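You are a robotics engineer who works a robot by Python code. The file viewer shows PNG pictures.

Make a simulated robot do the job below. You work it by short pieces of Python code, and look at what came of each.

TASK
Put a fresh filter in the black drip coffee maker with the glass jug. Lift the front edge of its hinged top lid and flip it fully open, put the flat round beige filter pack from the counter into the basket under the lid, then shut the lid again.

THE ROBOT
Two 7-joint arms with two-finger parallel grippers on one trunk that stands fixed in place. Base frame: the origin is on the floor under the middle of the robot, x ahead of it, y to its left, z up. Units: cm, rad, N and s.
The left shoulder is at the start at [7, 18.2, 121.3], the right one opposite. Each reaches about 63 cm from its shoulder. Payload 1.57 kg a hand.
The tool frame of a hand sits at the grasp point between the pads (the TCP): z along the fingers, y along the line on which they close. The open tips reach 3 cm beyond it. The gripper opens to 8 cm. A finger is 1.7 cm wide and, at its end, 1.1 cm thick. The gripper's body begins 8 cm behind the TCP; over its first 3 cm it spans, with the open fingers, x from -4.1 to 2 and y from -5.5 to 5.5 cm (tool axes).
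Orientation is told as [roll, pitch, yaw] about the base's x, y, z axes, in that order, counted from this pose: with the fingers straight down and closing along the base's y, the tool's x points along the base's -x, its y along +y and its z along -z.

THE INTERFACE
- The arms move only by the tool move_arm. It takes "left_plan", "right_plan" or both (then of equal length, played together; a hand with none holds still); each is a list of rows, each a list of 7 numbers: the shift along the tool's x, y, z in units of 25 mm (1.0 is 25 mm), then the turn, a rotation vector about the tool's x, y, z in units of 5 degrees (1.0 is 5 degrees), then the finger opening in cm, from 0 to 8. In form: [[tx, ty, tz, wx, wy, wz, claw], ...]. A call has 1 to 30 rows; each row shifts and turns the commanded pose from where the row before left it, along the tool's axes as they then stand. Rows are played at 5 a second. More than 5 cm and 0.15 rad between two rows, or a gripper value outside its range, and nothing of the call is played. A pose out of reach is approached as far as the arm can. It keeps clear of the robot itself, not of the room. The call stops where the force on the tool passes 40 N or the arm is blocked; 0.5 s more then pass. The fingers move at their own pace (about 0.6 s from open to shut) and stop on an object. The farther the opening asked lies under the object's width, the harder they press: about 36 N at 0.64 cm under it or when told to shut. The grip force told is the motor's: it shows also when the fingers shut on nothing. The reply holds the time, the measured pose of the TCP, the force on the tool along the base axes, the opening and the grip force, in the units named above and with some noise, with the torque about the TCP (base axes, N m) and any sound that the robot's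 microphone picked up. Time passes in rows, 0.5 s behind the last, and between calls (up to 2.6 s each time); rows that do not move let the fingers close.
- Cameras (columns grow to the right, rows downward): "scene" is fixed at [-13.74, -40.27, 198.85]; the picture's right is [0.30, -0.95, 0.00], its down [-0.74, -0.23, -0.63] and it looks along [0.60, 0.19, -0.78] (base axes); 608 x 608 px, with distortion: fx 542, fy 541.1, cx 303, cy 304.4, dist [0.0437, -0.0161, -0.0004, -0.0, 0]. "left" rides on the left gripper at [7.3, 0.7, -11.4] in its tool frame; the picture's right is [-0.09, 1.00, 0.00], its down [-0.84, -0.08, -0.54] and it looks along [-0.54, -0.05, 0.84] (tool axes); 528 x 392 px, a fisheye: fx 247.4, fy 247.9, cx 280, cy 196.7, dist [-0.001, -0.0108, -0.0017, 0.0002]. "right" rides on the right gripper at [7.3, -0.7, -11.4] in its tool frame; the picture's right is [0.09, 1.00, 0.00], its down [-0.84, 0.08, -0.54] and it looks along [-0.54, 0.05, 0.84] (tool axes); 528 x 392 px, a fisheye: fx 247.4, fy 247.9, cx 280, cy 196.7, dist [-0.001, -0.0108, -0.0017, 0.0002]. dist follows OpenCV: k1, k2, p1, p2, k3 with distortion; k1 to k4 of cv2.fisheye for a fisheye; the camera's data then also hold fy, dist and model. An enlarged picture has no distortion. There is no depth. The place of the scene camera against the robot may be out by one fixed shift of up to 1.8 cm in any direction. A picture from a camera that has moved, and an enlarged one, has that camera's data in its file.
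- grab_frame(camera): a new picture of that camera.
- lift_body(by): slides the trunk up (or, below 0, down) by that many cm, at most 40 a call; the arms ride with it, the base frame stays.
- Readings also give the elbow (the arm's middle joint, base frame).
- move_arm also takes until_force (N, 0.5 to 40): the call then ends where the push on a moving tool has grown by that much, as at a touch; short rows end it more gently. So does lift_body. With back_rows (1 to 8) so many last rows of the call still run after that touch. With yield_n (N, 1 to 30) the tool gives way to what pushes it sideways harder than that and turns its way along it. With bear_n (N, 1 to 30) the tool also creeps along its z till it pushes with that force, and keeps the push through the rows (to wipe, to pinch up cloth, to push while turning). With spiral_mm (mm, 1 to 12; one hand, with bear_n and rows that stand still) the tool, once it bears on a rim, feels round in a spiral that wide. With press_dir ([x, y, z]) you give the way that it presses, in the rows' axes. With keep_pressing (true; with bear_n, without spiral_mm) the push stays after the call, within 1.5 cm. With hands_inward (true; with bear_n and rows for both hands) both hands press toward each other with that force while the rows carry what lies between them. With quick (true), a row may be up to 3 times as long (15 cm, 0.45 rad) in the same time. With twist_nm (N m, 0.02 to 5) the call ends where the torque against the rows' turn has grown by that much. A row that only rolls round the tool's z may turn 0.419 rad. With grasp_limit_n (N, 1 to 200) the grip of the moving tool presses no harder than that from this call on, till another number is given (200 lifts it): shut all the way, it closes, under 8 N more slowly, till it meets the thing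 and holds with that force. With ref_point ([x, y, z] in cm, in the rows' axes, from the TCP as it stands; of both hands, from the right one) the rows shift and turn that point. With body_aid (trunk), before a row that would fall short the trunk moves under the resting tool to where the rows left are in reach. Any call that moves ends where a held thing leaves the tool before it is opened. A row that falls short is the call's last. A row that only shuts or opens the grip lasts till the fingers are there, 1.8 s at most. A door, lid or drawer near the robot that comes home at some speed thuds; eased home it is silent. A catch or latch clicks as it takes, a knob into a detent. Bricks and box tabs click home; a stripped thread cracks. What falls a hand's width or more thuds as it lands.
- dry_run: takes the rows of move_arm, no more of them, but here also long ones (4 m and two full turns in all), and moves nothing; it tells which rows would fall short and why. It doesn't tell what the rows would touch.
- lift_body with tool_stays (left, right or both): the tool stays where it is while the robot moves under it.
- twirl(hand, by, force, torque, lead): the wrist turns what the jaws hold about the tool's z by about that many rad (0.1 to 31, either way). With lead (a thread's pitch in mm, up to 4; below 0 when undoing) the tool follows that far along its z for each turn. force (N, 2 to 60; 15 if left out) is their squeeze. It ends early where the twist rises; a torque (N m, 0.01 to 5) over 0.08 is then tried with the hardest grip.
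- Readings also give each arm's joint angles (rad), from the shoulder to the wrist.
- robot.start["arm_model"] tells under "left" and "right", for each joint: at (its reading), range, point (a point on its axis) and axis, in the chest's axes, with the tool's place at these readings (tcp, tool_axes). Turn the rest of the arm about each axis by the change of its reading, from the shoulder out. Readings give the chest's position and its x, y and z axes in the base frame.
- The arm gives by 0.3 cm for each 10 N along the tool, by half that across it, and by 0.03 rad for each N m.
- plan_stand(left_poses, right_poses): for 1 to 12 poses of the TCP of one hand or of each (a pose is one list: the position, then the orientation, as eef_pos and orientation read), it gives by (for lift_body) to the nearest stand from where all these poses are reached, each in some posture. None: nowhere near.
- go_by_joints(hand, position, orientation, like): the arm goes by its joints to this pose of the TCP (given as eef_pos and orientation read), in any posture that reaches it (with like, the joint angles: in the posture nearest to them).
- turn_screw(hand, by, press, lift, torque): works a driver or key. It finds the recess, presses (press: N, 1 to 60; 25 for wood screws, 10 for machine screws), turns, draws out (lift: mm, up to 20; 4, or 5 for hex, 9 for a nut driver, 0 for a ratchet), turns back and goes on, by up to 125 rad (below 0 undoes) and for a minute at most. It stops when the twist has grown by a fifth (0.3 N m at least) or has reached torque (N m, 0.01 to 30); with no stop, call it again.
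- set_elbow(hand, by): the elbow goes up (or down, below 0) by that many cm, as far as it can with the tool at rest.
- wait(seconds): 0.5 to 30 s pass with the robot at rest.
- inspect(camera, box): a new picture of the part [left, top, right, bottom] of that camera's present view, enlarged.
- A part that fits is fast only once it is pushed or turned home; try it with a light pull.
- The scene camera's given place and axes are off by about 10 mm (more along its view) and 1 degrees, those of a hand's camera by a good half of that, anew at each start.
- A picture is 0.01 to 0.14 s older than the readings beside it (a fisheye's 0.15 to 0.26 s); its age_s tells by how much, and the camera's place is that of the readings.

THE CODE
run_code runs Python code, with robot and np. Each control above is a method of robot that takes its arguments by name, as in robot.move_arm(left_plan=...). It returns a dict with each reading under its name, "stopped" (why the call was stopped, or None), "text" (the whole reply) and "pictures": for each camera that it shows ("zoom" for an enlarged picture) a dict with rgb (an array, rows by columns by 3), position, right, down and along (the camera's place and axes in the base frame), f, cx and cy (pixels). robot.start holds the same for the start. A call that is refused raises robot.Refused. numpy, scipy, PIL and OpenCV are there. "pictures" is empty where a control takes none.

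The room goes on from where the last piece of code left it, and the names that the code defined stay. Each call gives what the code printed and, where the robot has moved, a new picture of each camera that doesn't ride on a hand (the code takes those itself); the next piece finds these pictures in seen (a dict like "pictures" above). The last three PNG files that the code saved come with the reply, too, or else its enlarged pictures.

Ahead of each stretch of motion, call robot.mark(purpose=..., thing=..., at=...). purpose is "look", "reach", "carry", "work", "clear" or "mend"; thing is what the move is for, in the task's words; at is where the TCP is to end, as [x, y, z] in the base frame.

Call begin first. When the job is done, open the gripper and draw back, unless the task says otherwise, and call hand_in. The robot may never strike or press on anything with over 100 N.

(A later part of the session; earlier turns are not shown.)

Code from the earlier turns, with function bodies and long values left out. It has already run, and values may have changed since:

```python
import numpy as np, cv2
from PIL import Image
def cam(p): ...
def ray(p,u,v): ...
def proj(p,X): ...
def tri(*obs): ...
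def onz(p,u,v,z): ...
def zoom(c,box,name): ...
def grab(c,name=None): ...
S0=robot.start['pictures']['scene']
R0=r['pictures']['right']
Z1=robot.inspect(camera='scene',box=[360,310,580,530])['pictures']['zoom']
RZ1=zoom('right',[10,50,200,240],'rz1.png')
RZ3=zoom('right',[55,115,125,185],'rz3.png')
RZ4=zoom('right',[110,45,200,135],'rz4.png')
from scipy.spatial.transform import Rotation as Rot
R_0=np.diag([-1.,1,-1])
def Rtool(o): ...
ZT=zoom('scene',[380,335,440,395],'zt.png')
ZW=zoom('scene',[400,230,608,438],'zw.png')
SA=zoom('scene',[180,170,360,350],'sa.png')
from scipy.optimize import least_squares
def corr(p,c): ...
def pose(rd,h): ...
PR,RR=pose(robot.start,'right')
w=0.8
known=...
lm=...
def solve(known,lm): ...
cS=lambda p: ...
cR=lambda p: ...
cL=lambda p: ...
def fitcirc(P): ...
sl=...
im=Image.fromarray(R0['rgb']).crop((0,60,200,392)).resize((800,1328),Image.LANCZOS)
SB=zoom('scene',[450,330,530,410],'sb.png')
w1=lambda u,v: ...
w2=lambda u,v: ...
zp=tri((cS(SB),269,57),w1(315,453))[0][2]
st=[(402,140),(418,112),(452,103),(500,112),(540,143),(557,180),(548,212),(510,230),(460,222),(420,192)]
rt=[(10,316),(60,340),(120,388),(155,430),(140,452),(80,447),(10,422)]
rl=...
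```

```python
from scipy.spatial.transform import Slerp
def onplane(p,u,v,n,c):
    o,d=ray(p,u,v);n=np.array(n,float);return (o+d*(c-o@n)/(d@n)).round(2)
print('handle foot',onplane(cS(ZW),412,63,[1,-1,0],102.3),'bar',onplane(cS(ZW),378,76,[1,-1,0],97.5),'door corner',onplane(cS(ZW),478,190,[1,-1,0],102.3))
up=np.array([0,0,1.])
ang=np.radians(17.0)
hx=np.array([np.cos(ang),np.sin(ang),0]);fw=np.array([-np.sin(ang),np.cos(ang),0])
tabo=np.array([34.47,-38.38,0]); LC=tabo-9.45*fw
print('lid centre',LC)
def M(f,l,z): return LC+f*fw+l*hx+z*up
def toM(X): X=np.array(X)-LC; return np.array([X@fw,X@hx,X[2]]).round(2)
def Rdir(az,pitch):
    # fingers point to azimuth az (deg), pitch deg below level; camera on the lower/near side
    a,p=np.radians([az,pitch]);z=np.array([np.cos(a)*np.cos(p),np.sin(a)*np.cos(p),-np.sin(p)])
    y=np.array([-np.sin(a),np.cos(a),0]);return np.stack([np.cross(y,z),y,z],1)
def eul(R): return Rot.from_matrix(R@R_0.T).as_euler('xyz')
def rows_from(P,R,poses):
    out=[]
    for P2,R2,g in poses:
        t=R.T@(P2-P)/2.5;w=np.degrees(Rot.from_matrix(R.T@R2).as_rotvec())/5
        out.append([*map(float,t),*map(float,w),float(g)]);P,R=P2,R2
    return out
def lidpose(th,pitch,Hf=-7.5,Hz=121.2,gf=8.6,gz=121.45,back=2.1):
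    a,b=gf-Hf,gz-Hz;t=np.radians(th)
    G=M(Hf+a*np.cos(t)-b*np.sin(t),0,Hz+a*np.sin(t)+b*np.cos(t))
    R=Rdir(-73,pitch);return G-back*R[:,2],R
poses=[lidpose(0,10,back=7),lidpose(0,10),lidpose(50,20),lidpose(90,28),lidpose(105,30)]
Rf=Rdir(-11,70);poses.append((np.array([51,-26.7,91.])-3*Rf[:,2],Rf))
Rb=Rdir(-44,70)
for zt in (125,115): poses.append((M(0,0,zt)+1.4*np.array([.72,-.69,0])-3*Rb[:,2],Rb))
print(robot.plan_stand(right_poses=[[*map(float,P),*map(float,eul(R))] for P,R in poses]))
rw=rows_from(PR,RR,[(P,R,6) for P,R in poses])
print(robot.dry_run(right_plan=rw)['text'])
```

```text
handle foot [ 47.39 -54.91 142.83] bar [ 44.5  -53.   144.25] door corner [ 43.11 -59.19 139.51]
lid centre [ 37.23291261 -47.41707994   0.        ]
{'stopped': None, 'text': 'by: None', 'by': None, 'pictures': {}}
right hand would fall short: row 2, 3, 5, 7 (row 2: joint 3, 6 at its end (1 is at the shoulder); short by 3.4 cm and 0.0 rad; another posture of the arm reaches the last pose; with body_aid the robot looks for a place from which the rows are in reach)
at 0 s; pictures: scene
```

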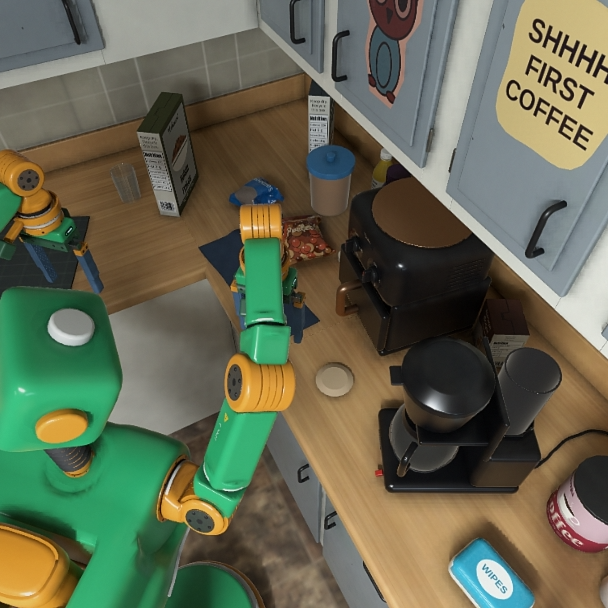

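```python
AM=robot.start['arm_model']['right']
q0=np.array(AM['at']);rng=np.array(AM['range']);pts=np.array(AM['point']);axs=np.array(AM['axis']);axs/=np.linalg.norm(axs,axis=1)[:,None]
T0=np.array(AM['tool_axes']).T
CH=np.array(robot.start['chest position'])
def fk(q,dz=0,full=False):
    R=np.eye(3);t=np.zeros(3);js=[];ax=[]
    for i in range(7):
        js.append(R@pts[i]+t);ax.append(R@axs[i])
        Ri=Rot.from_rotvec(axs[i]*(q[i]-q0[i])).as_matrix()
        t=t+R@(pts[i]-Ri@pts[i]);R=R@Ri
    off=CH+[0.25,0,dz]
    P=R@np.array(AM['tcp'])+t+off
    return (P,R@T0,np.array(js)+off,np.array(ax)) if full else (P,R@T0)
def ik(P,R,qi,dz=0,wc=0.02):
    mid=rng.mean(1);half=(rng[:,1]-rng[:,0])/2
    def f(q):
        p,r=fk(q,dz);return np.r_[p-P,20*Rot.from_matrix(r@R.T).as_rotvec(),wc*((q-mid)/half)**5*10]
    s=least_squares(f,np.clip(qi,rng[:,0]+1e-3,rng[:,1]-1e-3),bounds=(rng[:,0],rng[:,1]),max_nfev=60)
    return s.x,np.linalg.norm(s.fun[:6])
print(fk(q0),PR)
for dz in (0,4,8):
    q=q0.copy();print('dz',dz)
    for P,R in poses:
        q,e=ik(P,R,q,dz);js=fk(q,dz,True)[2];print(P.round(1),q.round(2),round(e,2),js[3].round(0),round(np.linalg.norm(js[5]-js[1]),1))
```

```text
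(array([ 33.5 , -18.15, 129.74]), array([[-1.    ,  0.0025,  0.005 ],
       [ 0.0025,  1.    ,  0.0022],
       [-0.005 ,  0.0022, -1.    ]])) [ 33.58 -18.32 129.68]
dz 0
[ 32.7 -32.6 122.7] [ 2.7   0.41 -2.57  2.33 -1.7   1.96 -0.6 ] 0.01 [ 18. -26. 139.] 20.8
[ 34.1 -37.2 121.8] [ 2.64  0.7  -2.57  2.24 -1.99  2.01 -0.84] 1.5 [ 17. -31. 136.] 22.4
[ 35.9 -43.  134.4] [ 2.75  0.91 -2.22  1.69 -2.19  1.99 -1.74] 0.0 [ 14. -34. 135.] 31.3
[ 39.  -53.1 138.3] [ 2.49  0.7  -1.99  0.61 -2.27  1.56 -2.37] 0.0 [ 19. -31. 135.] 41.4
[ 40.2 -57.1 137.7] [ 2.38  0.61 -1.97  0.22 -2.21  1.32 -2.55] 1.43 [ 21. -29. 135.] 42.2
[ 50.  -26.5  93.8] [ 1.43  0.76 -1.7   1.19 -1.82  1.05 -2.42] 0.0 [ 24. -32. 119.] 37.3
[ 37.5 -47.7 127.8] [ 2.45  0.7  -2.06  0.26 -1.62  1.84 -3.  ] 1.19 [ 19. -31. 134.] 42.2
[ 37.5 -47.7 117.8] [ 2.36  1.16 -1.93  1.03 -1.7   1.75 -2.61] 0.0 [ 15. -37. 128.] 38.8
dz 4
[ 32.7 -32.6 122.7] [ 2.51  0.42 -2.57  2.36 -1.75  2.   -0.42] 0.01 [ 21. -26. 141.] 20.2
[ 34.1 -37.2 121.8] [ 2.48  0.7  -2.57  2.24 -2.03  2.01 -0.7 ] 2.04 [ 19. -31. 138.] 22.3
[ 35.9 -43.  134.4] [ 2.72  0.99 -2.27  1.85 -2.21  2.01 -1.6 ] 0.0 [ 14. -35. 137.] 28.8
[ 39.  -53.1 138.3] [ 2.49  0.92 -1.98  1.01 -2.33  1.65 -2.18] 0.0 [ 17. -34. 137.] 38.9
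[ 40.2 -57.1 137.7] [ 2.36  0.74 -1.96  0.45 -2.24  1.39 -2.42] 0.0 [ 20. -31. 137.] 42.0
[ 50.  -26.5  93.8] [ 1.33  0.7  -1.72  1.08 -1.84  0.94 -2.43] 0.0 [ 25. -30. 121.] 38.3
[ 37.5 -47.7 127.8] [ 2.43  0.88 -2.    0.55 -1.64  1.82 -2.85] 0.01 [ 18. -34. 136.] 41.6
[ 37.5 -47.7 117.8] [ 2.22  1.28 -1.85  1.19 -1.75  1.68 -2.53] 0.0 [ 14. -38. 130.] 37.3
dz 8
[ 32.7 -32.6 122.7] [ 2.33  0.39 -2.57  2.34 -1.78  2.01 -0.27] 0.54 [ 23. -25. 142.] 20.6
[ 34.1 -37.2 121.8] [ 2.3   0.69 -2.57  2.22 -2.09  2.01 -0.58] 2.32 [ 22. -31. 140.] 22.7
[ 35.9 -43.  134.4] [ 2.67  1.05 -2.34  1.98 -2.25  2.01 -1.46] 0.01 [ 14. -36. 139.] 26.7
[ 39.  -53.1 138.3] [ 2.45  1.06 -1.98  1.25 -2.37  1.69 -2.05] 0.0 [ 16. -36. 138.] 36.7
[ 40.2 -57.1 137.7] [ 2.35  0.97 -1.96  0.88 -2.33  1.48 -2.21] 0.0 [ 18. -35. 139.] 39.9
[ 50.  -26.5  93.8] [ 1.23  0.61 -1.73  0.91 -1.81  0.82 -2.49] 0.0 [ 25. -29. 122.] 39.7
[ 37.5 -47.7 127.8] [ 2.41  1.09 -1.97  0.92 -1.68  1.77 -2.67] 0.0 [ 16. -37. 138.] 39.6
[ 37.5 -47.7 117.8] [ 2.02  1.37 -1.74  1.3  -1.78  1.59 -2.48] 0.0 [ 13. -39. 132.] 36.1
at 0 s; pictures: none, as the robot has not moved
```

```python
def ikm(P,R,qi,dz):
    mid=rng.mean(1);half=(rng[:,1]-rng[:,0])/2
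    def f(q):
        p,r=fk(q,dz);m=np.minimum(q-rng[:,0],rng[:,1]-q)
        return np.r_[5*(p-P),100*Rot.from_matrix(r@R.T).as_rotvec(),np.exp(-m/0.15)]
    s=least_squares(f,np.clip(qi,rng[:,0]+1e-3,rng[:,1]-1e-3),bounds=(rng[:,0],rng[:,1]),max_nfev=80)
    q=s.x;return q,np.linalg.norm(s.fun[:6])/5,np.minimum(q-rng[:,0],rng[:,1]-q).min()
qs=np.array([2.4,.7,-2.2,1.9,-1.9,1.8,-1.])
for dz in (5,8):
  for th in (0,25,50,75,95,105):
    s=''
    for p in (10,20,30,40,50,60):
        q,e,m=ikm(*lidpose(th,p),qs,dz);s+=f' p{p}: {m:.2f}/{e:.1f}'
    print(dz,th,s)
```

```text
5 0  p10: 0.00/2.1 p20: 0.01/0.0 p30: 0.07/0.0 p40: 0.11/0.0 p50: 0.13/0.0 p60: 0.15/0.0
5 25  p10: 0.00/1.3 p20: 0.02/0.0 p30: 0.06/0.0 p40: 0.09/0.0 p50: 0.10/0.0 p60: 0.11/0.0
5 50  p10: 0.01/0.0 p20: 0.06/0.0 p30: 0.10/0.0 p40: 0.12/0.0 p50: 0.13/0.0 p60: 0.12/0.0
5 75  p10: 0.18/0.0 p20: 0.20/0.0 p30: 0.23/0.0 p40: 0.26/0.0 p50: 0.18/0.6 p60: 0.18/3.1
5 95  p10: 0.25/0.0 p20: 0.41/0.0 p30: 0.43/0.0 p40: 0.18/0.7 p50: 0.18/3.2 p60: 0.18/5.7
5 105  p10: 0.25/0.0 p20: 0.42/0.0 p30: 0.57/0.0 p40: 0.18/1.8 p50: 0.18/4.3 p60: 0.18/6.8
8 0  p10: 0.00/2.3 p20: 0.00/0.0 p30: 0.07/0.0 p40: 0.12/0.0 p50: 0.15/0.0 p60: 0.17/0.0
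8 25  p10: 0.00/1.8 p20: 0.01/0.0 p30: 0.06/0.0 p40: 0.10/0.0 p50: 0.11/0.0 p60: 0.13/0.0
8 50  p10: 0.00/0.0 p20: 0.05/0.0 p30: 0.09/0.0 p40: 0.12/0.0 p50: 0.14/0.0 p60: 0.14/0.0
8 75  p10: 0.17/0.0 p20: 0.19/0.0 p30: 0.22/0.0 p40: 0.25/0.0 p50: 0.27/0.0 p60: 0.18/1.7
8 95  p10: 0.21/0.0 p20: 0.38/0.0 p30: 0.40/0.0 p40: 0.45/0.0 p50: 0.18/2.0 p60: 0.18/4.5
8 105  p10: 0.20/0.0 p20: 0.38/0.0 p30: 0.53/0.0 p40: 0.18/0.7 p50: 0.18/3.1 p60: 0.18/5.6
at 0 s; pictures: none, as the robot has not moved
```

```python
def smooth(n): 
    s=np.arange(1,n+1)/n;return s*s*(3-2*s)
def line(P,R,g0,P2,R2,g1,n):
    sl_=Slerp([0,1],Rot.from_matrix([R,R2]))
    return [(P+(P2-P)*s,sl_(s).as_matrix(),g0+(g1-g0)*s) for s in smooth(n)]
def show(rd):
    print('stopped',rd['stopped'],'t',rd['time_s'])
    for k in ('eef_pos','orientation','contact_force','torque','opening','finger_force','joint angles','elbow'): print(' ',k,rd['right_'+k])
    print('  chest',rd['chest position']); 
    for l in rd['text'].split('\n'):
        if not l.startswith(('left_','right_','time_s','chest','trunk')): print('  >',l)
Pp,Rp=lidpose(0,35,gf=8.75,back=7.0)
robot.mark(purpose='reach',thing='front edge of the hinged top lid',at=[float(v) for v in Pp])
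rd=robot.lift_body(by=7.5);show(rd)
P,R=pose(rd,'right')
path=line(P,R,8,Pp,Rp,5.6,18)
rw=rows_from(P,R,path)
d=robot.dry_run(right_plan=rw)['text'];print(d)
```

```text
stopped None t 1.4
  eef_pos [33.66, -18.3, 137.19]
  orientation [0.002, -0.002, -0.003]
  contact_force [0.6, -0.5, -0.1]
  torque [0.02, 0.02, 0.04]
  opening 8.0
  finger_force 0.0
  joint angles [2.747, 0.298, -2.44, 0.922, -0.531, 2.023, -2.782]
  elbow [16.96, -23.17, 147.25]
  chest [0.31, -0.02, 128.67]
every row is in reach
at 1 s; pictures: scene
```

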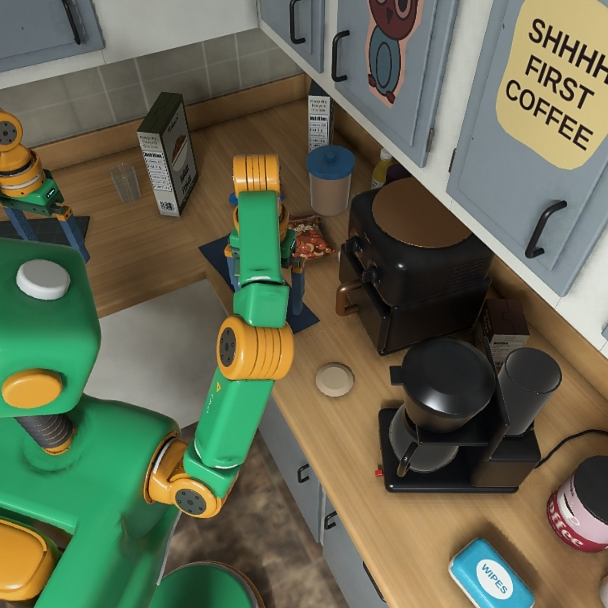

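```python
rd=robot.move_arm(right_plan=rw);show(rd)
R1=grab('right','r1.png')
P,R=pose(rd,'right');print(Pp,toM(P))
print(proj(cR(R1),[M(9.45,-1.7,121.7),M(9.45,1.7,121.7)]))
R1z=zoom('right',[220,130,350,260],'r1z.png')
S1z=zoom('scene',[340,320,440,420],'s1z.png')
```

```text
stopped None t 6.2
  eef_pos [32.93, -33.6, 125.43]
  orientation [0.001, -0.96, -1.274]
  contact_force [0.0, 0.0, 0.2]
  torque [-0.01, 0.0, -0.03]
  opening 5.59
  finger_force 0.1
  joint angles [2.672, 0.801, -2.402, 2.236, -1.67, 1.916, -0.86]
  elbow [16.07, -32.64, 142.25]
  chest [0.21, -0.08, 128.78]
  > right joints allow a turn about the tool's z of: [3.84, -2.094]
[ 32.99818204 -33.56590036 125.46503505] [ 1.4470e+01 -8.0000e-02  1.2543e+02]
[[260.06786108 146.82986261]
 [303.63549358 150.3368612 ]]
at 6 s; pictures: scene, r1.png, r1z.png, s1z.png
```

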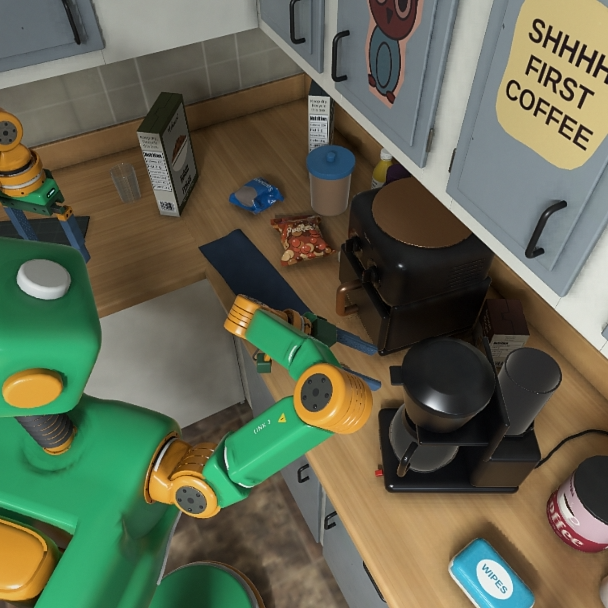

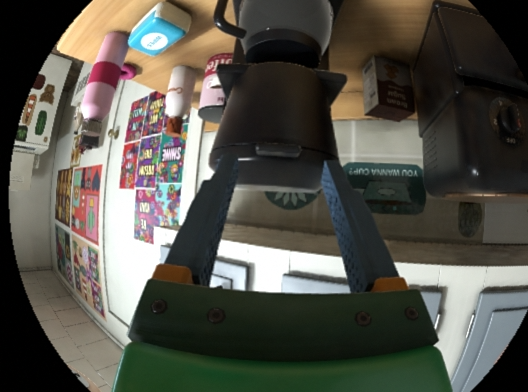

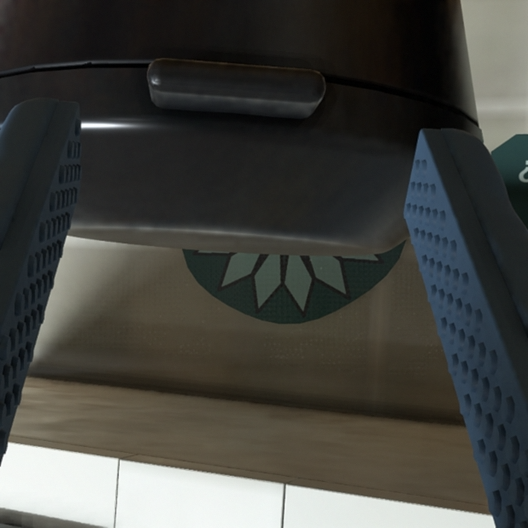

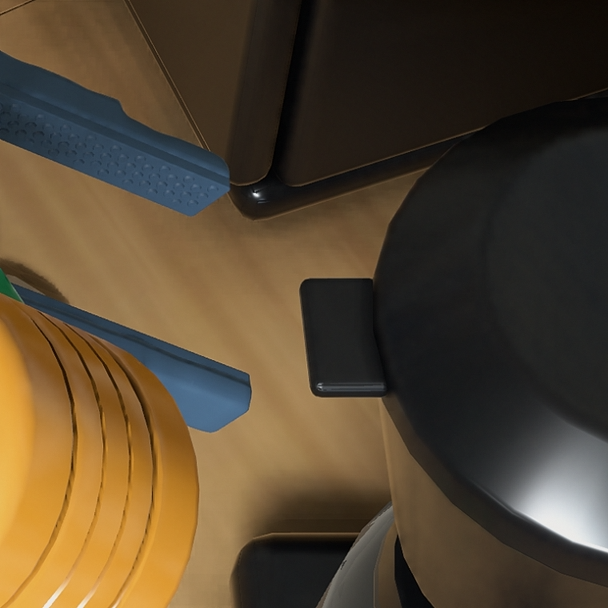

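```python
P1,R1t=pose(rd,'right')
known2=known+[('scene',S1z,(191,216),P1+R1t@[w,2.8,3]),('scene',S1z,(231,189),P1+R1t@[-w,2.8,3]),
 ('right',R1z,(79,103),P1+R1t@[w,-2.8,3]),('right',R1z,(420,129),P1+R1t@[w,2.8,3]),('right',R1z,(404,213),P1+R1t@[-w,2.8,3])]
lm2=dict(lm)
lm2['tabA']=lm['tabA']+[('right',R1z,(152,79))]
lm2['tabB']=lm['tabB']+[('right',R1z,(322,90))]
lm2['tabC']=[('scene',ZT,(216,314)),('right',RZ3,(283,352)),('right',R1z,(308,118))]
lm2['tabD']=[('scene',ZT,(237,492)),('right',RZ3,(183,228)),('right',R1z,(158,107))]
C=solve(known2,lm2)
T={n:tri(*[(corr(p,C[c]),*uv) for c,p,uv in lm2[n]])[0] for n in ('tabA','tabB','tabC','tabD')}
print({n:toM(v) for n,v in T.items()})
f0=fw@LC
print('front face',[toM(onplane(cR(R1z),*q,fw,f0+9.4)) for q in [(147,72),(326,84),(236,63),(236,86)]])
print('seam',[toM(onplane(cR(R1z),*q,fw,f0+7.15)) for q in [(130,62),(345,80)]])
```

```text
cost 11.150388434349908
scene [-1.73 -0.16 -0.54] [-0.28 -0.04  0.66]
right [-0.12  0.04 -0.31] [-0.06 -0.39  0.56]
left [-0.49  0.25  0.47] [0.16 0.3  0.01]
filt (array([ 48.18, -26.36,  92.43]), [0.04, 0.02, 0.02])
tabA (array([ 32.63, -38.92, 121.77]), [0.02, 0.04, 0.03])
tabB (array([ 35.87, -37.92, 121.73]), [0.04, 0.06, 0.04])
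sw (array([ 29.26, -40.4 ,  93.25]), [0.02, 0.06, 0.04])
c1 (array([ 64.09, -18.46,  90.78]), [0.02, 0.03, 0.01])
c2 (array([79.41, 21.3 , 90.33]), [0.08, 0.08])
c3 (array([53.88, -9.77, 90.83]), [0.02, 0.02])
c4 (array([89.36, 13.15, 90.57]), [0.21, 0.07, 0.22])
pz (array([ 86.8 , -16.52,  92.59]), [0.09, 0.09])
tabC (array([ 36.38, -39.82, 121.94]), [0.02, 0.03, 0.01])
tabD (array([ 33.21, -40.74, 121.92]), [0.05, 0.04, 0.03])
{'tabA': array([  9.47,  -1.92, 121.77]), 'tabB': array([  9.48,   1.47, 121.73]), 'tabC': array([  7.51,   1.41, 121.94]), 'tabD': array([  7.56,  -1.89, 121.92])}
front face [array([  9.4 ,  -2.05, 121.64]), array([  9.41,   1.51, 121.61]), array([  9.4 ,  -0.31, 121.32]), array([  9.4 ,  -0.28, 121.79])]
seam [array([  7.15,  -2.6 , 120.91]), array([  7.15,   2.21, 120.94])]
at 6 s; pictures: none, as the robot has not moved
```

```python
LC=LC-0.24*hx
GP=dict(gf=8.75,gz=121.55,back=2.2)
Pg,Rg=lidpose(0,35,**GP)
robot.mark(purpose='reach',thing='front edge of the hinged top lid',at=[float(v) for v in Pg])
path=line(Pp,Rp,5.6,Pg,Rg,4.6,7)+[(Pg,Rg,0)]
rd=robot.move_arm(right_plan=rows_from(Pp,Rp,path),grasp_limit_n=5);show(rd)
print(Pg)
R2z=zoom('right',[220,120,350,250],'r2z.png')
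S2z=zoom('scene',[360,335,440,415],'s2z.png')
```

```text
stopped None t 9.4
  eef_pos [33.96, -37.15, 122.88]
  orientation [0.002, -0.96, -1.276]
  contact_force [4.6, -0.2, 1.3]
  torque [-0.04, -0.02, -0.02]
  opening 3.57
  finger_force 4.0
  joint angles [2.599, 0.988, -2.459, 2.243, -1.909, 1.915, -0.946]
  elbow [15.4, -35.97, 139.02]
  chest [0.54, -0.11, 128.77]
  > right joints allow a turn about the tool's z of: [3.84, -2.094]
[ 33.91825392 -37.39619275 122.81186816]
at 9 s; pictures: scene, r2z.png, s2z.png
```

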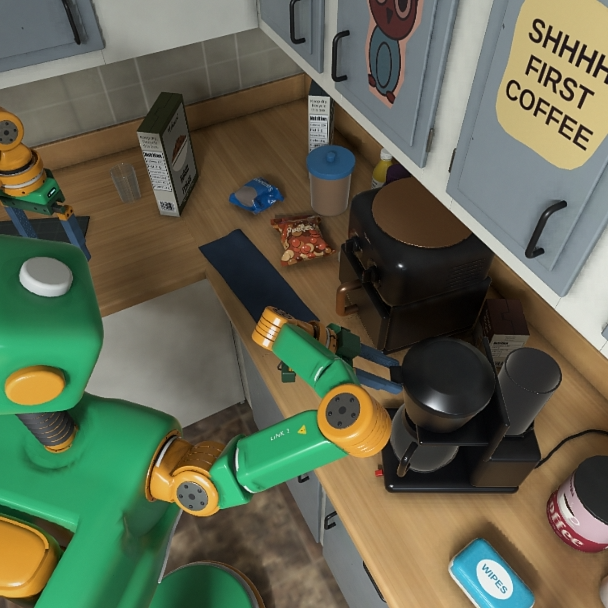

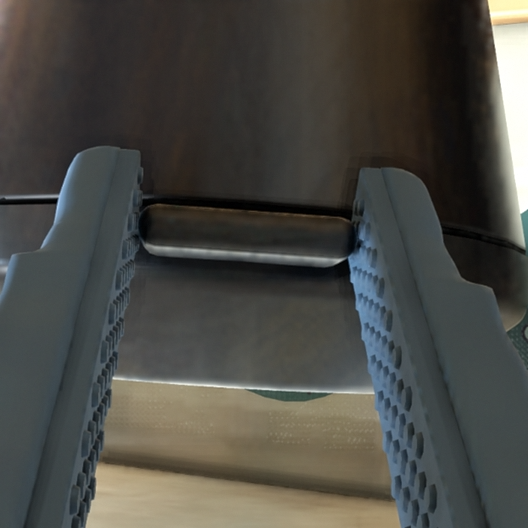

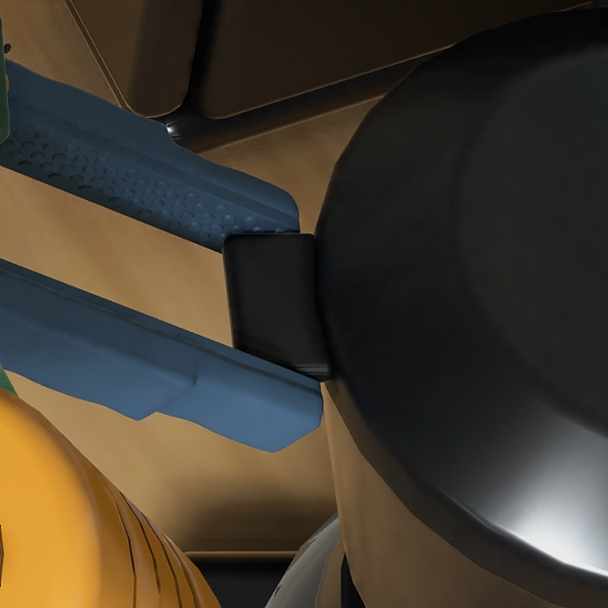

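```python
LC=LC+0.15*hx
HP=dict(Hf=-7.5,Hz=121.1)
Pe,Re=lidpose(100,33,**GP,**HP)
robot.mark(purpose='work',thing='hinged top lid',at=[float(v) for v in Pe])
path=[(*lidpose(th,35,**GP,**HP),0) for th in 35*smooth(12)]
rd=robot.move_arm(right_plan=rows_from(Pg,Rg,path),until_force=10);show(rd)
cmd=path[-1]
P,R=pose(rd,'right');print(toM(P),toM(cmd[0]))
R3z=zoom('right',[220,120,350,250],'r3z.png')
S3z=zoom('scene',[370,290,530,450],'s3z.png')
```

```text
stopped None t 13.9
  eef_pos [34.93, -40.16, 132.06]
  orientation [0.0, -0.958, -1.271]
  contact_force [2.2, 2.8, 1.1]
  torque [0.03, -0.04, -0.02]
  opening 3.57
  finger_force 3.4
  joint angles [2.742, 1.009, -2.302, 1.925, -1.913, 1.998, -1.419]
  elbow [13.65, -36.01, 140.51]
  chest [0.43, 0.14, 128.86]
  > right joints allow a turn about the tool's z of: [4.363, -1.571]
[7.6100e+00 1.0000e-02 1.3206e+02] [  7.36   0.   132.05]
at 14 s; pictures: scene, r3z.png, s3z.png
```

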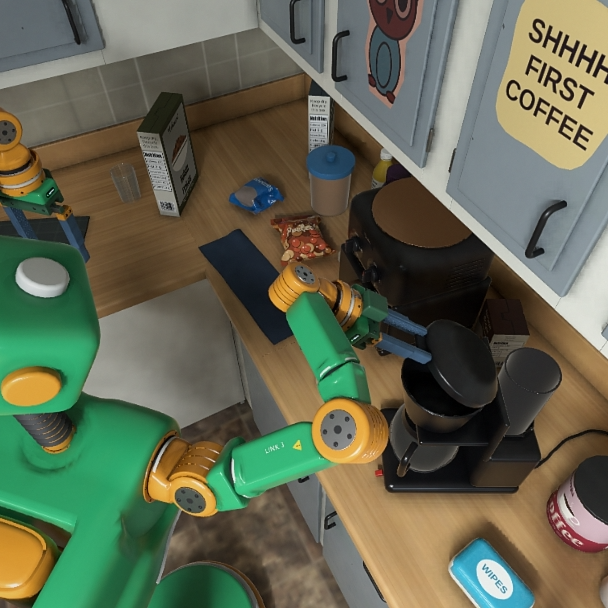

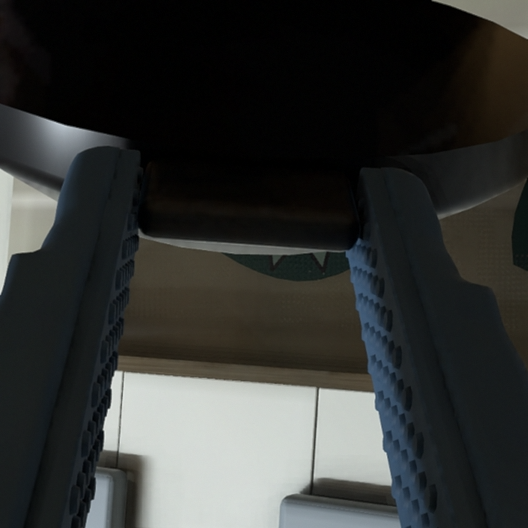

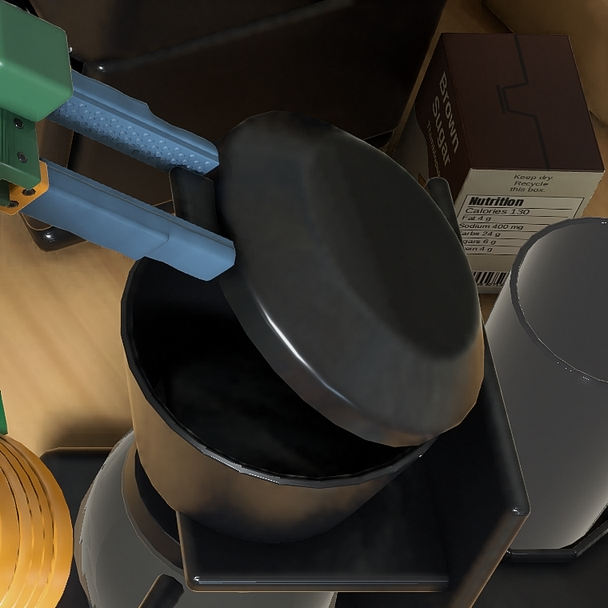

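```python
def onl(p,u,v,l): return toM(onplane(p,u,v,hx,hx@LC+l))
print('closed far corner',onl(cS(S2z),225,236,1.6),'inner',onl(cS(S2z),314,235,1.6))
print('35 far corner',onl(cS(S3z),172,168,1.6),'inner',onl(cS(S3z),214,181,1.6))
print('tip',onl(cS(S2z),299,229,1.78),onl(cS(S3z),219,164,1.78), toM(P+R@[-.8,1.78,3]))
# the lid's lower edge on its near side, and the basket's rim
for q in [(222,280),(250,338),(285,380),(335,420),(400,446)]:
    o,d=ray(cS(S3z),*q);print(q,toM(o),(np.array([d@fw,d@hx,d[2]])).round(3))
br=[(122,310),(127,350),(150,400),(185,440),(240,474),(295,488),(360,480),(410,458),(131,268)]
for z in (120.6,120.9,121.2): 
    c,r_,e=fitcirc([onz(cS(S3z),*q,z) for q in br]);print(z,toM([*c,z]),r_,e)
S3y=zoom('scene',[455,375,515,435],'s3y.png')
```

```text
closed far corner [  9.44   1.6  121.74] inner [  7.48   1.6  121.76]
35 far corner [  6.66   1.6  130.94] inner [  4.8   1.6 130. ]
tip [  7.78   1.78 121.72] [  4.73   1.78 130.94] [  4.7    1.8  130.99]
(222, 280) [ 23.46 -46.78 199.37] [-0.218  0.52  -0.826]
(250, 338) [ 23.46 -46.78 199.37] [-0.229  0.495 -0.838]
(285, 380) [ 23.46 -46.78 199.37] [-0.244  0.476 -0.845]
(335, 420) [ 23.46 -46.78 199.37] [-0.265  0.458 -0.849]
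(400, 446) [ 23.46 -46.78 199.37] [-0.291  0.444 -0.848]
120.6 [ 1.700e-01 -1.100e-01  1.206e+02] 7.31 0.1
120.9 [  0.27  -0.29 120.9 ] 7.27 0.11
121.2 [  0.35  -0.46 121.2 ] 7.25 0.1
at 14 s; pictures: s3y.png
```

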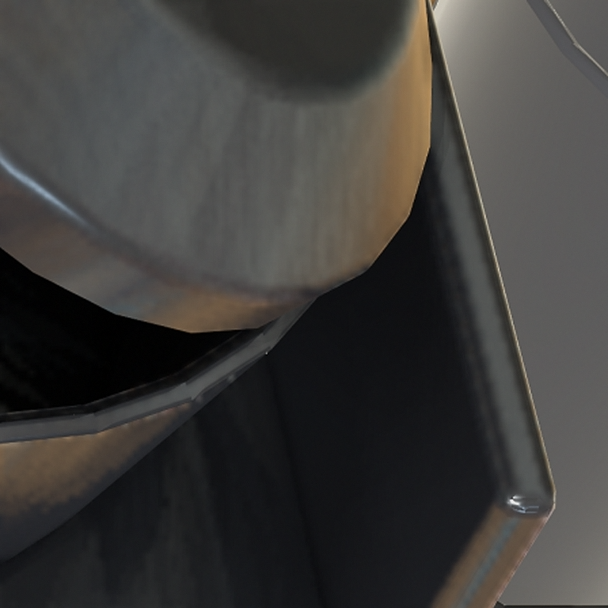

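```python
def lidpts(th,Hf,Hz,pts):
    t=np.radians(th);pts=np.array(pts,float);a=pts[:,0]-Hf;b=pts[:,2]-Hz
    return np.array([M(f,l,z) for f,l,z in zip(Hf+a*np.cos(t)-b*np.sin(t),pts[:,1],Hz+a*np.sin(t)+b*np.cos(t))])
def ring(r,z,f0=0,n=180): 
    a=np.linspace(0,2*np.pi,n);return np.c_[f0+r*np.cos(a),r*np.sin(a),np.full(n,z)]
def overlay(p,curves,name,gam=0.6,sc=1.5):
    im=(255*(p['rgb']/255.)**gam).astype(np.uint8);im=cv2.resize(im,None,fx=sc,fy=sc,interpolation=cv2.INTER_CUBIC)
    cols=[(255,0,0),(0,255,0),(0,160,255),(255,255,0),(255,0,255),(0,255,255)]
    for i,c in enumerate(curves):
        for u,v in proj(p,c): 
            if abs(u)<5000 and abs(v)<5000: cv2.circle(im,(int((u+.5)*sc),int((v+.5)*sc)),1,cols[i%6],-1)
    Image.fromarray(im).save(name)
tabp=[[f,l,z] for f in np.linspace(7.5,9.45,6) for l in (-1.7,1.7) for z in (121.2,121.85)]
model=[ring(7.45,120.9,0.1,90),ring(7.45,121.9,0.1,90),ring(4.8,123.6,0.1,60),tabp]
overlay(cS(Z1),[lidpts(0,0,0,m) for m in model],'o1.png')
overlay(cS(S3z),[lidpts(33.5,-7.3,121.4,m) for m in model],'o2.png')
```

```text
at 14 s; pictures: o1.png, o2.png
```

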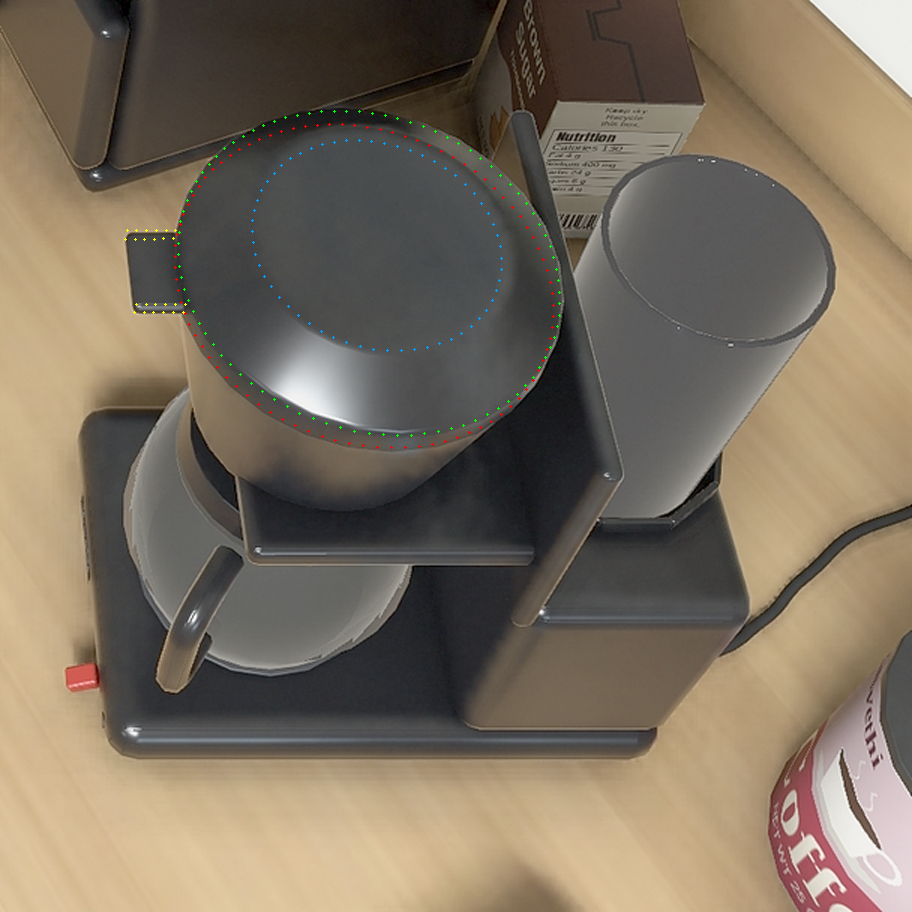

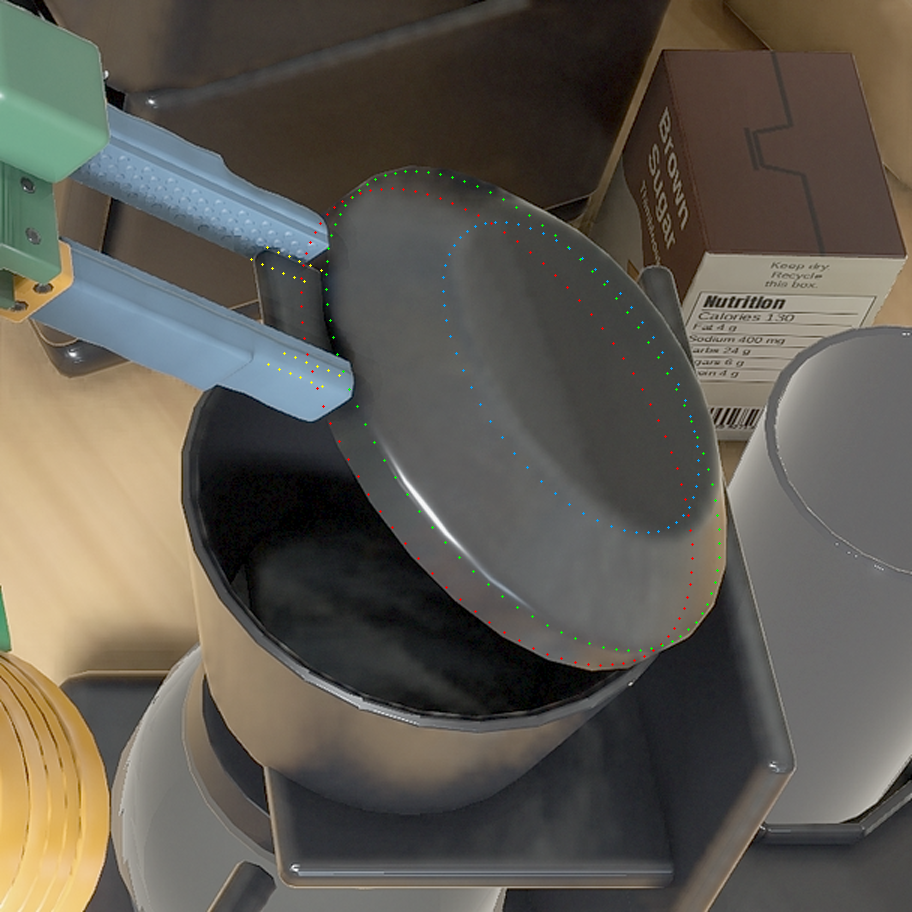

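```python
LC=LC+0.06*hx
HP=dict(Hf=-7.35,Hz=121.3);GP=dict(gf=8.85,gz=121.55,back=2.2)
ths=35+50*smooth(16)
off=cmd[0]-lidpose(35,35,**GP,**HP)[0];print(off)
path=[]
for i,th in enumerate(ths):
    P_,R_=lidpose(th,35-2*(th-35)/50,**GP,**HP);path.append((P_+off*max(0,1-(th-35)/10),R_,0))
rw=rows_from(cmd[0],cmd[1],path)
print(robot.dry_run(right_plan=rw)['text'])
rd=robot.move_arm(right_plan=rw,until_force=7);show(rd)
cmd=path[-1]
P,R=pose(rd,'right');print(toM(P),toM(cmd[0]))
R4=grab('right');R4z=zoom('right',[220,120,350,250],'r4z.png')
S4z=zoom('scene',[390,260,570,440],'s4z.png')
overlay(cS(S4z),[lidpts(84,-7.35,121.3,m) for m in model],'o2.png')
```

```text
[ 0.00804213 -0.23152284 -0.00749077]
every row is in reach
stopped None t 20.9
  eef_pos [38.3, -51.51, 138.56]
  orientation [-0.002, -0.994, -1.272]
  contact_force [-1.8, -0.9, -0.7]
  torque [-0.03, -0.04, 0.02]
  opening 3.57
  finger_force 3.5
  joint angles [2.627, 0.951, -2.211, 1.189, -2.14, 1.696, -2.037]
  elbow [15.19, -34.8, 140.15]
  chest [0.32, -0.24, 128.8]
  > right joints allow a turn about the tool's z of: [5.236, -0.873]
[ -4.23  -0.15 138.56] [ -4.34   0.   138.66]
at 21 s; pictures: scene, r4z.png, s4z.png, o2.png
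```

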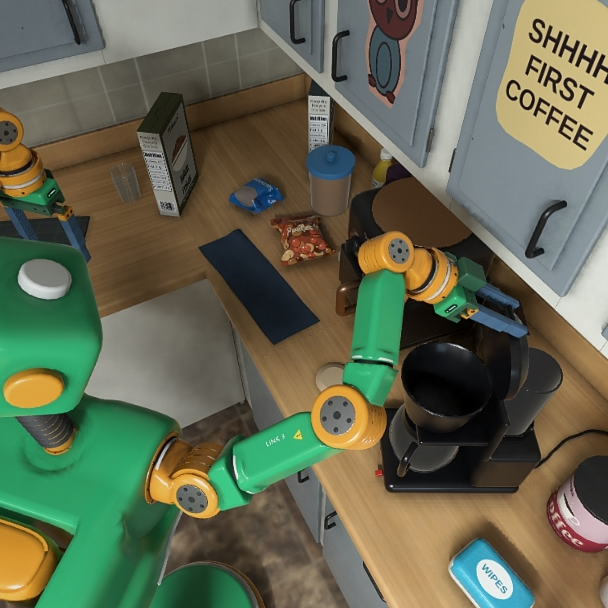

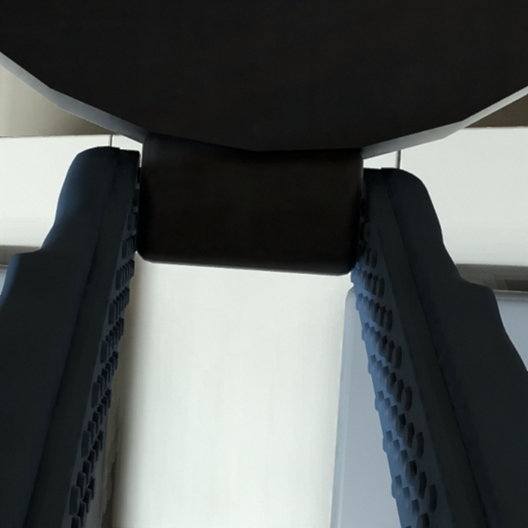

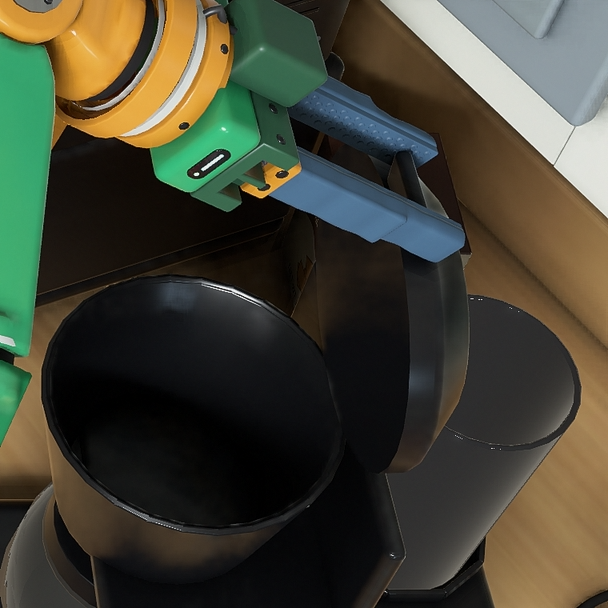

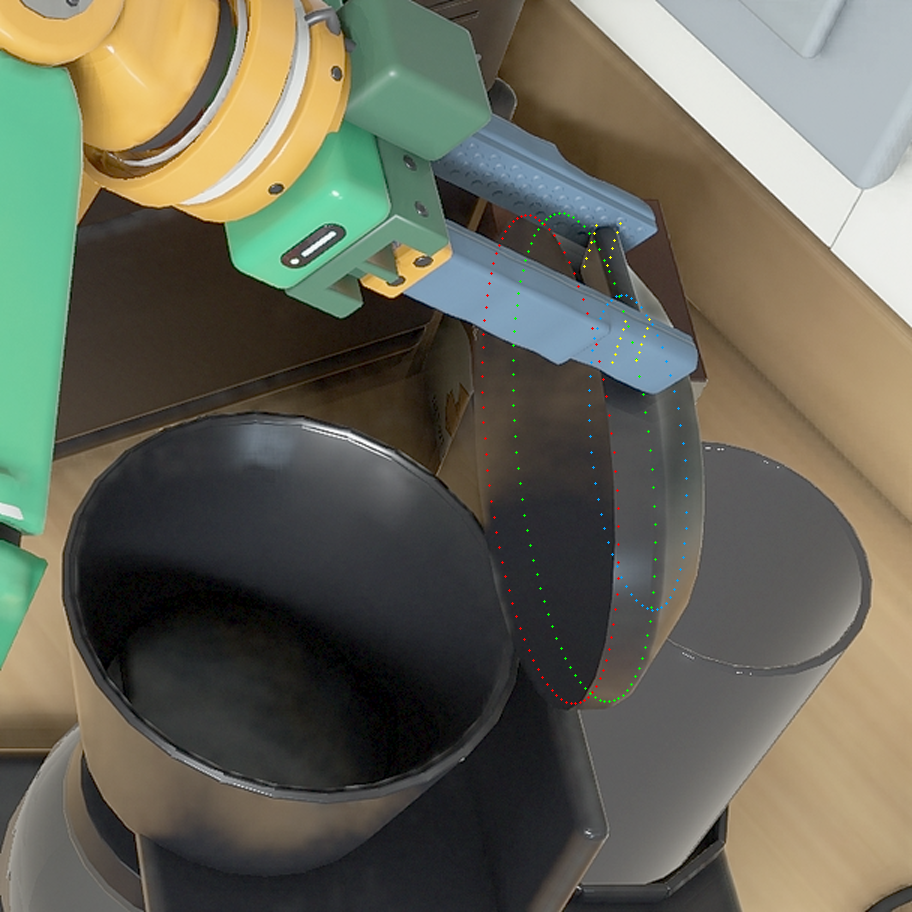

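```python
LC=LC-0.04*hx
ths=list(np.linspace(85,93,7)[1:])+list(np.linspace(93,105,25)[1:])
path=[(*lidpose(th,33-(th-85)*0.15,**GP,**HP),0) for th in ths]
rw=rows_from(cmd[0],cmd[1],path)
print(robot.dry_run(right_plan=rw)['text'])
rd=robot.move_arm(right_plan=rw,until_force=3);show(rd)
P,R=pose(rd,'right');G=toM(P+2.2*R[:,2]);thn=np.degrees(np.arctan2(G[2]-121.3,G[0]+7.35)-np.arctan2(.25,16.2));print(toM(P),G,thn)
R5z=zoom('right',[220,120,350,250],'r5z.png')
S5z=zoom('scene',[400,260,580,440],'s5z.png')
overlay(cS(S5z),[lidpts(thn,-7.35,121.3,m) for m in model],'o2.png')
```

```text
every row is in reach
stopped stopped in row 4 (right hand): the force on the tool changed by as much as was asked; the commanded pose now lies on the row's line, as far along as the tool got t 22.2
  eef_pos [38.71, -52.2, 138.72]
  orientation [0.0, -1.003, -1.274]
  contact_force [0.1, -0.2, -0.9]
  torque [-0.01, -0.01, -0.01]
  opening 3.57
  finger_force 3.9
  joint angles [2.615, 0.949, -2.213, 1.148, -2.149, 1.663, -2.059]
  elbow [15.19, -34.89, 140.48]
  chest [0.34, -0.2, 128.81]
  > right joints allow a turn about the tool's z of: [5.236, -0.873]
  > stopped in row 4 (right hand): the force on the tool changed by as much as was asked; the commanded pose now lies on the row's line, as far along as the tool got
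[-5.0100e+00  8.0000e-02  1.3872e+02] [-6.8600e+00  8.0000e-02  1.3754e+02] 87.38764840136602
at 22 s; pictures: scene, r5z.png, s5z.png, o2.png
```

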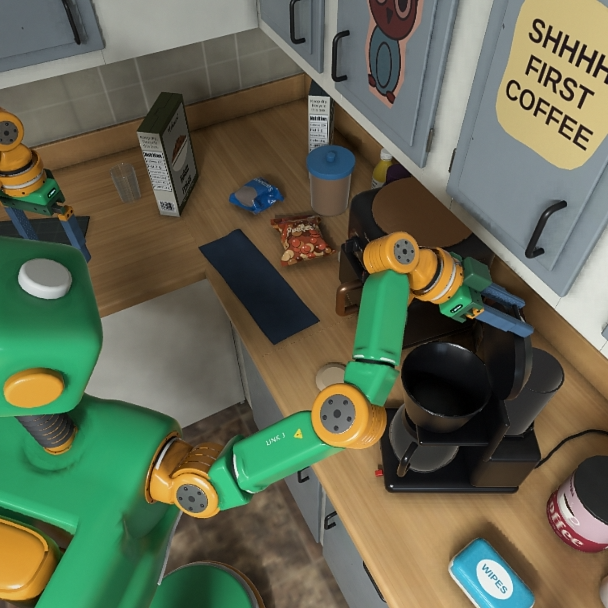

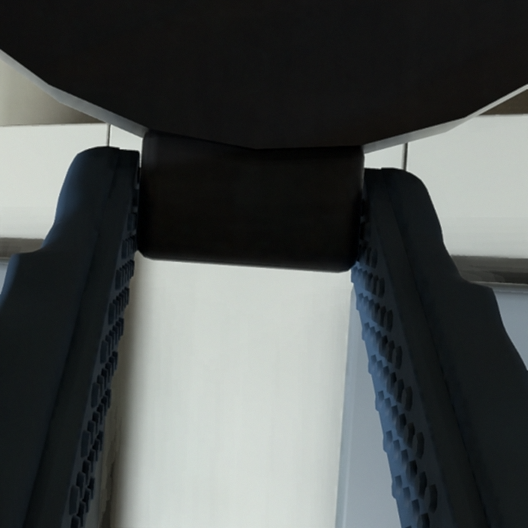

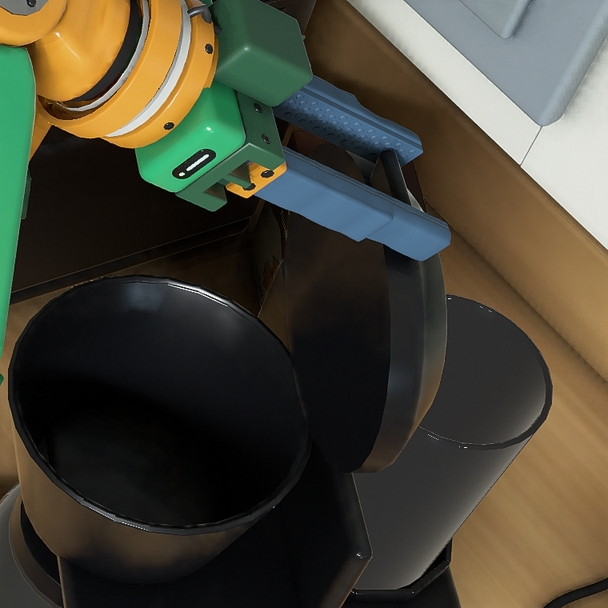

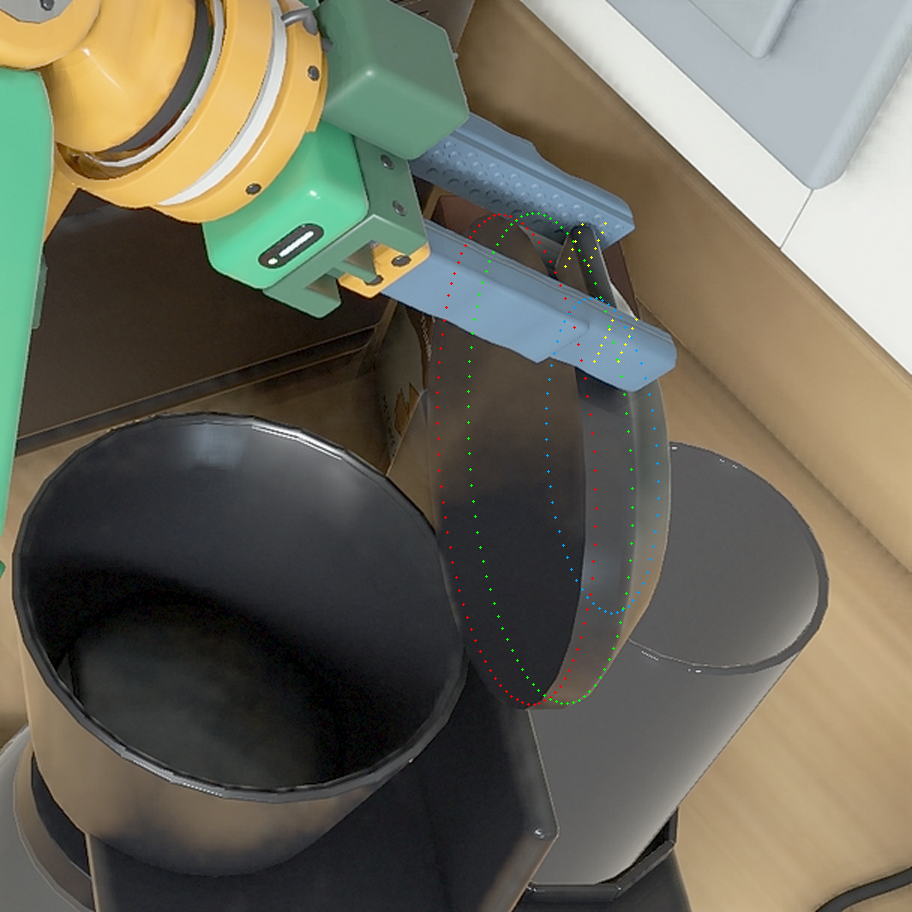

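```python
G=toM(P+2.2*R[:,2])
ths=np.linspace(thn,105,31)[1:]
P0,R0_=lidpose(thn,33-(thn-85)*0.15,**GP,**HP)
path=[(*lidpose(th,33-(th-85)*0.15,**GP,**HP),0) for th in ths]
rw=rows_from(P0,R0_,path)
rd=robot.move_arm(right_plan=rw,until_force=4);show(rd)
P,R=pose(rd,'right');G=toM(P+2.2*R[:,2]);thn=np.degrees(np.arctan2(G[2]-121.3,G[0]+7.35)-np.arctan2(.25,16.2));print(toM(P),G,thn)
R5z=zoom('right',[220,120,350,250],'r5z.png')
S5z=zoom('scene',[400,260,580,440],'s5z.png')
overlay(cS(S5z),[lidpts(thn,-7.35,121.3,m) for m in model],'o2.png')
```

```text
stopped stopped in row 3 (right hand): the force on the tool changed by as much as was asked; the commanded pose now lies on the row's line, as far along as the tool got t 23.4
  eef_pos [38.72, -52.22, 138.72]
  orientation [-0.003, -1.0, -1.27]
  contact_force [-0.8, 1.8, -0.1]
  torque [0.03, -0.01, 0.04]
  opening 3.57
  finger_force 3.4
  joint angles [2.567, 0.965, -2.135, 1.138, -2.194, 1.681, -2.08]
  elbow [15.53, -35.02, 139.85]
  chest [0.19, -0.1, 128.72]
  > right joints allow a turn about the tool's z of: [5.236, -0.873]
  > stopped in row 3 (right hand): the force on the tool changed by as much as was asked; the commanded pose now lies on the row's line, as far along as the tool got
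[-5.0300e+00  9.0000e-02  1.3872e+02] [-6.8800e+00  9.0000e-02  1.3753e+02] 87.45712728214033
at 23 s; pictures: scene, r5z.png, s5z.png, o2.png
```

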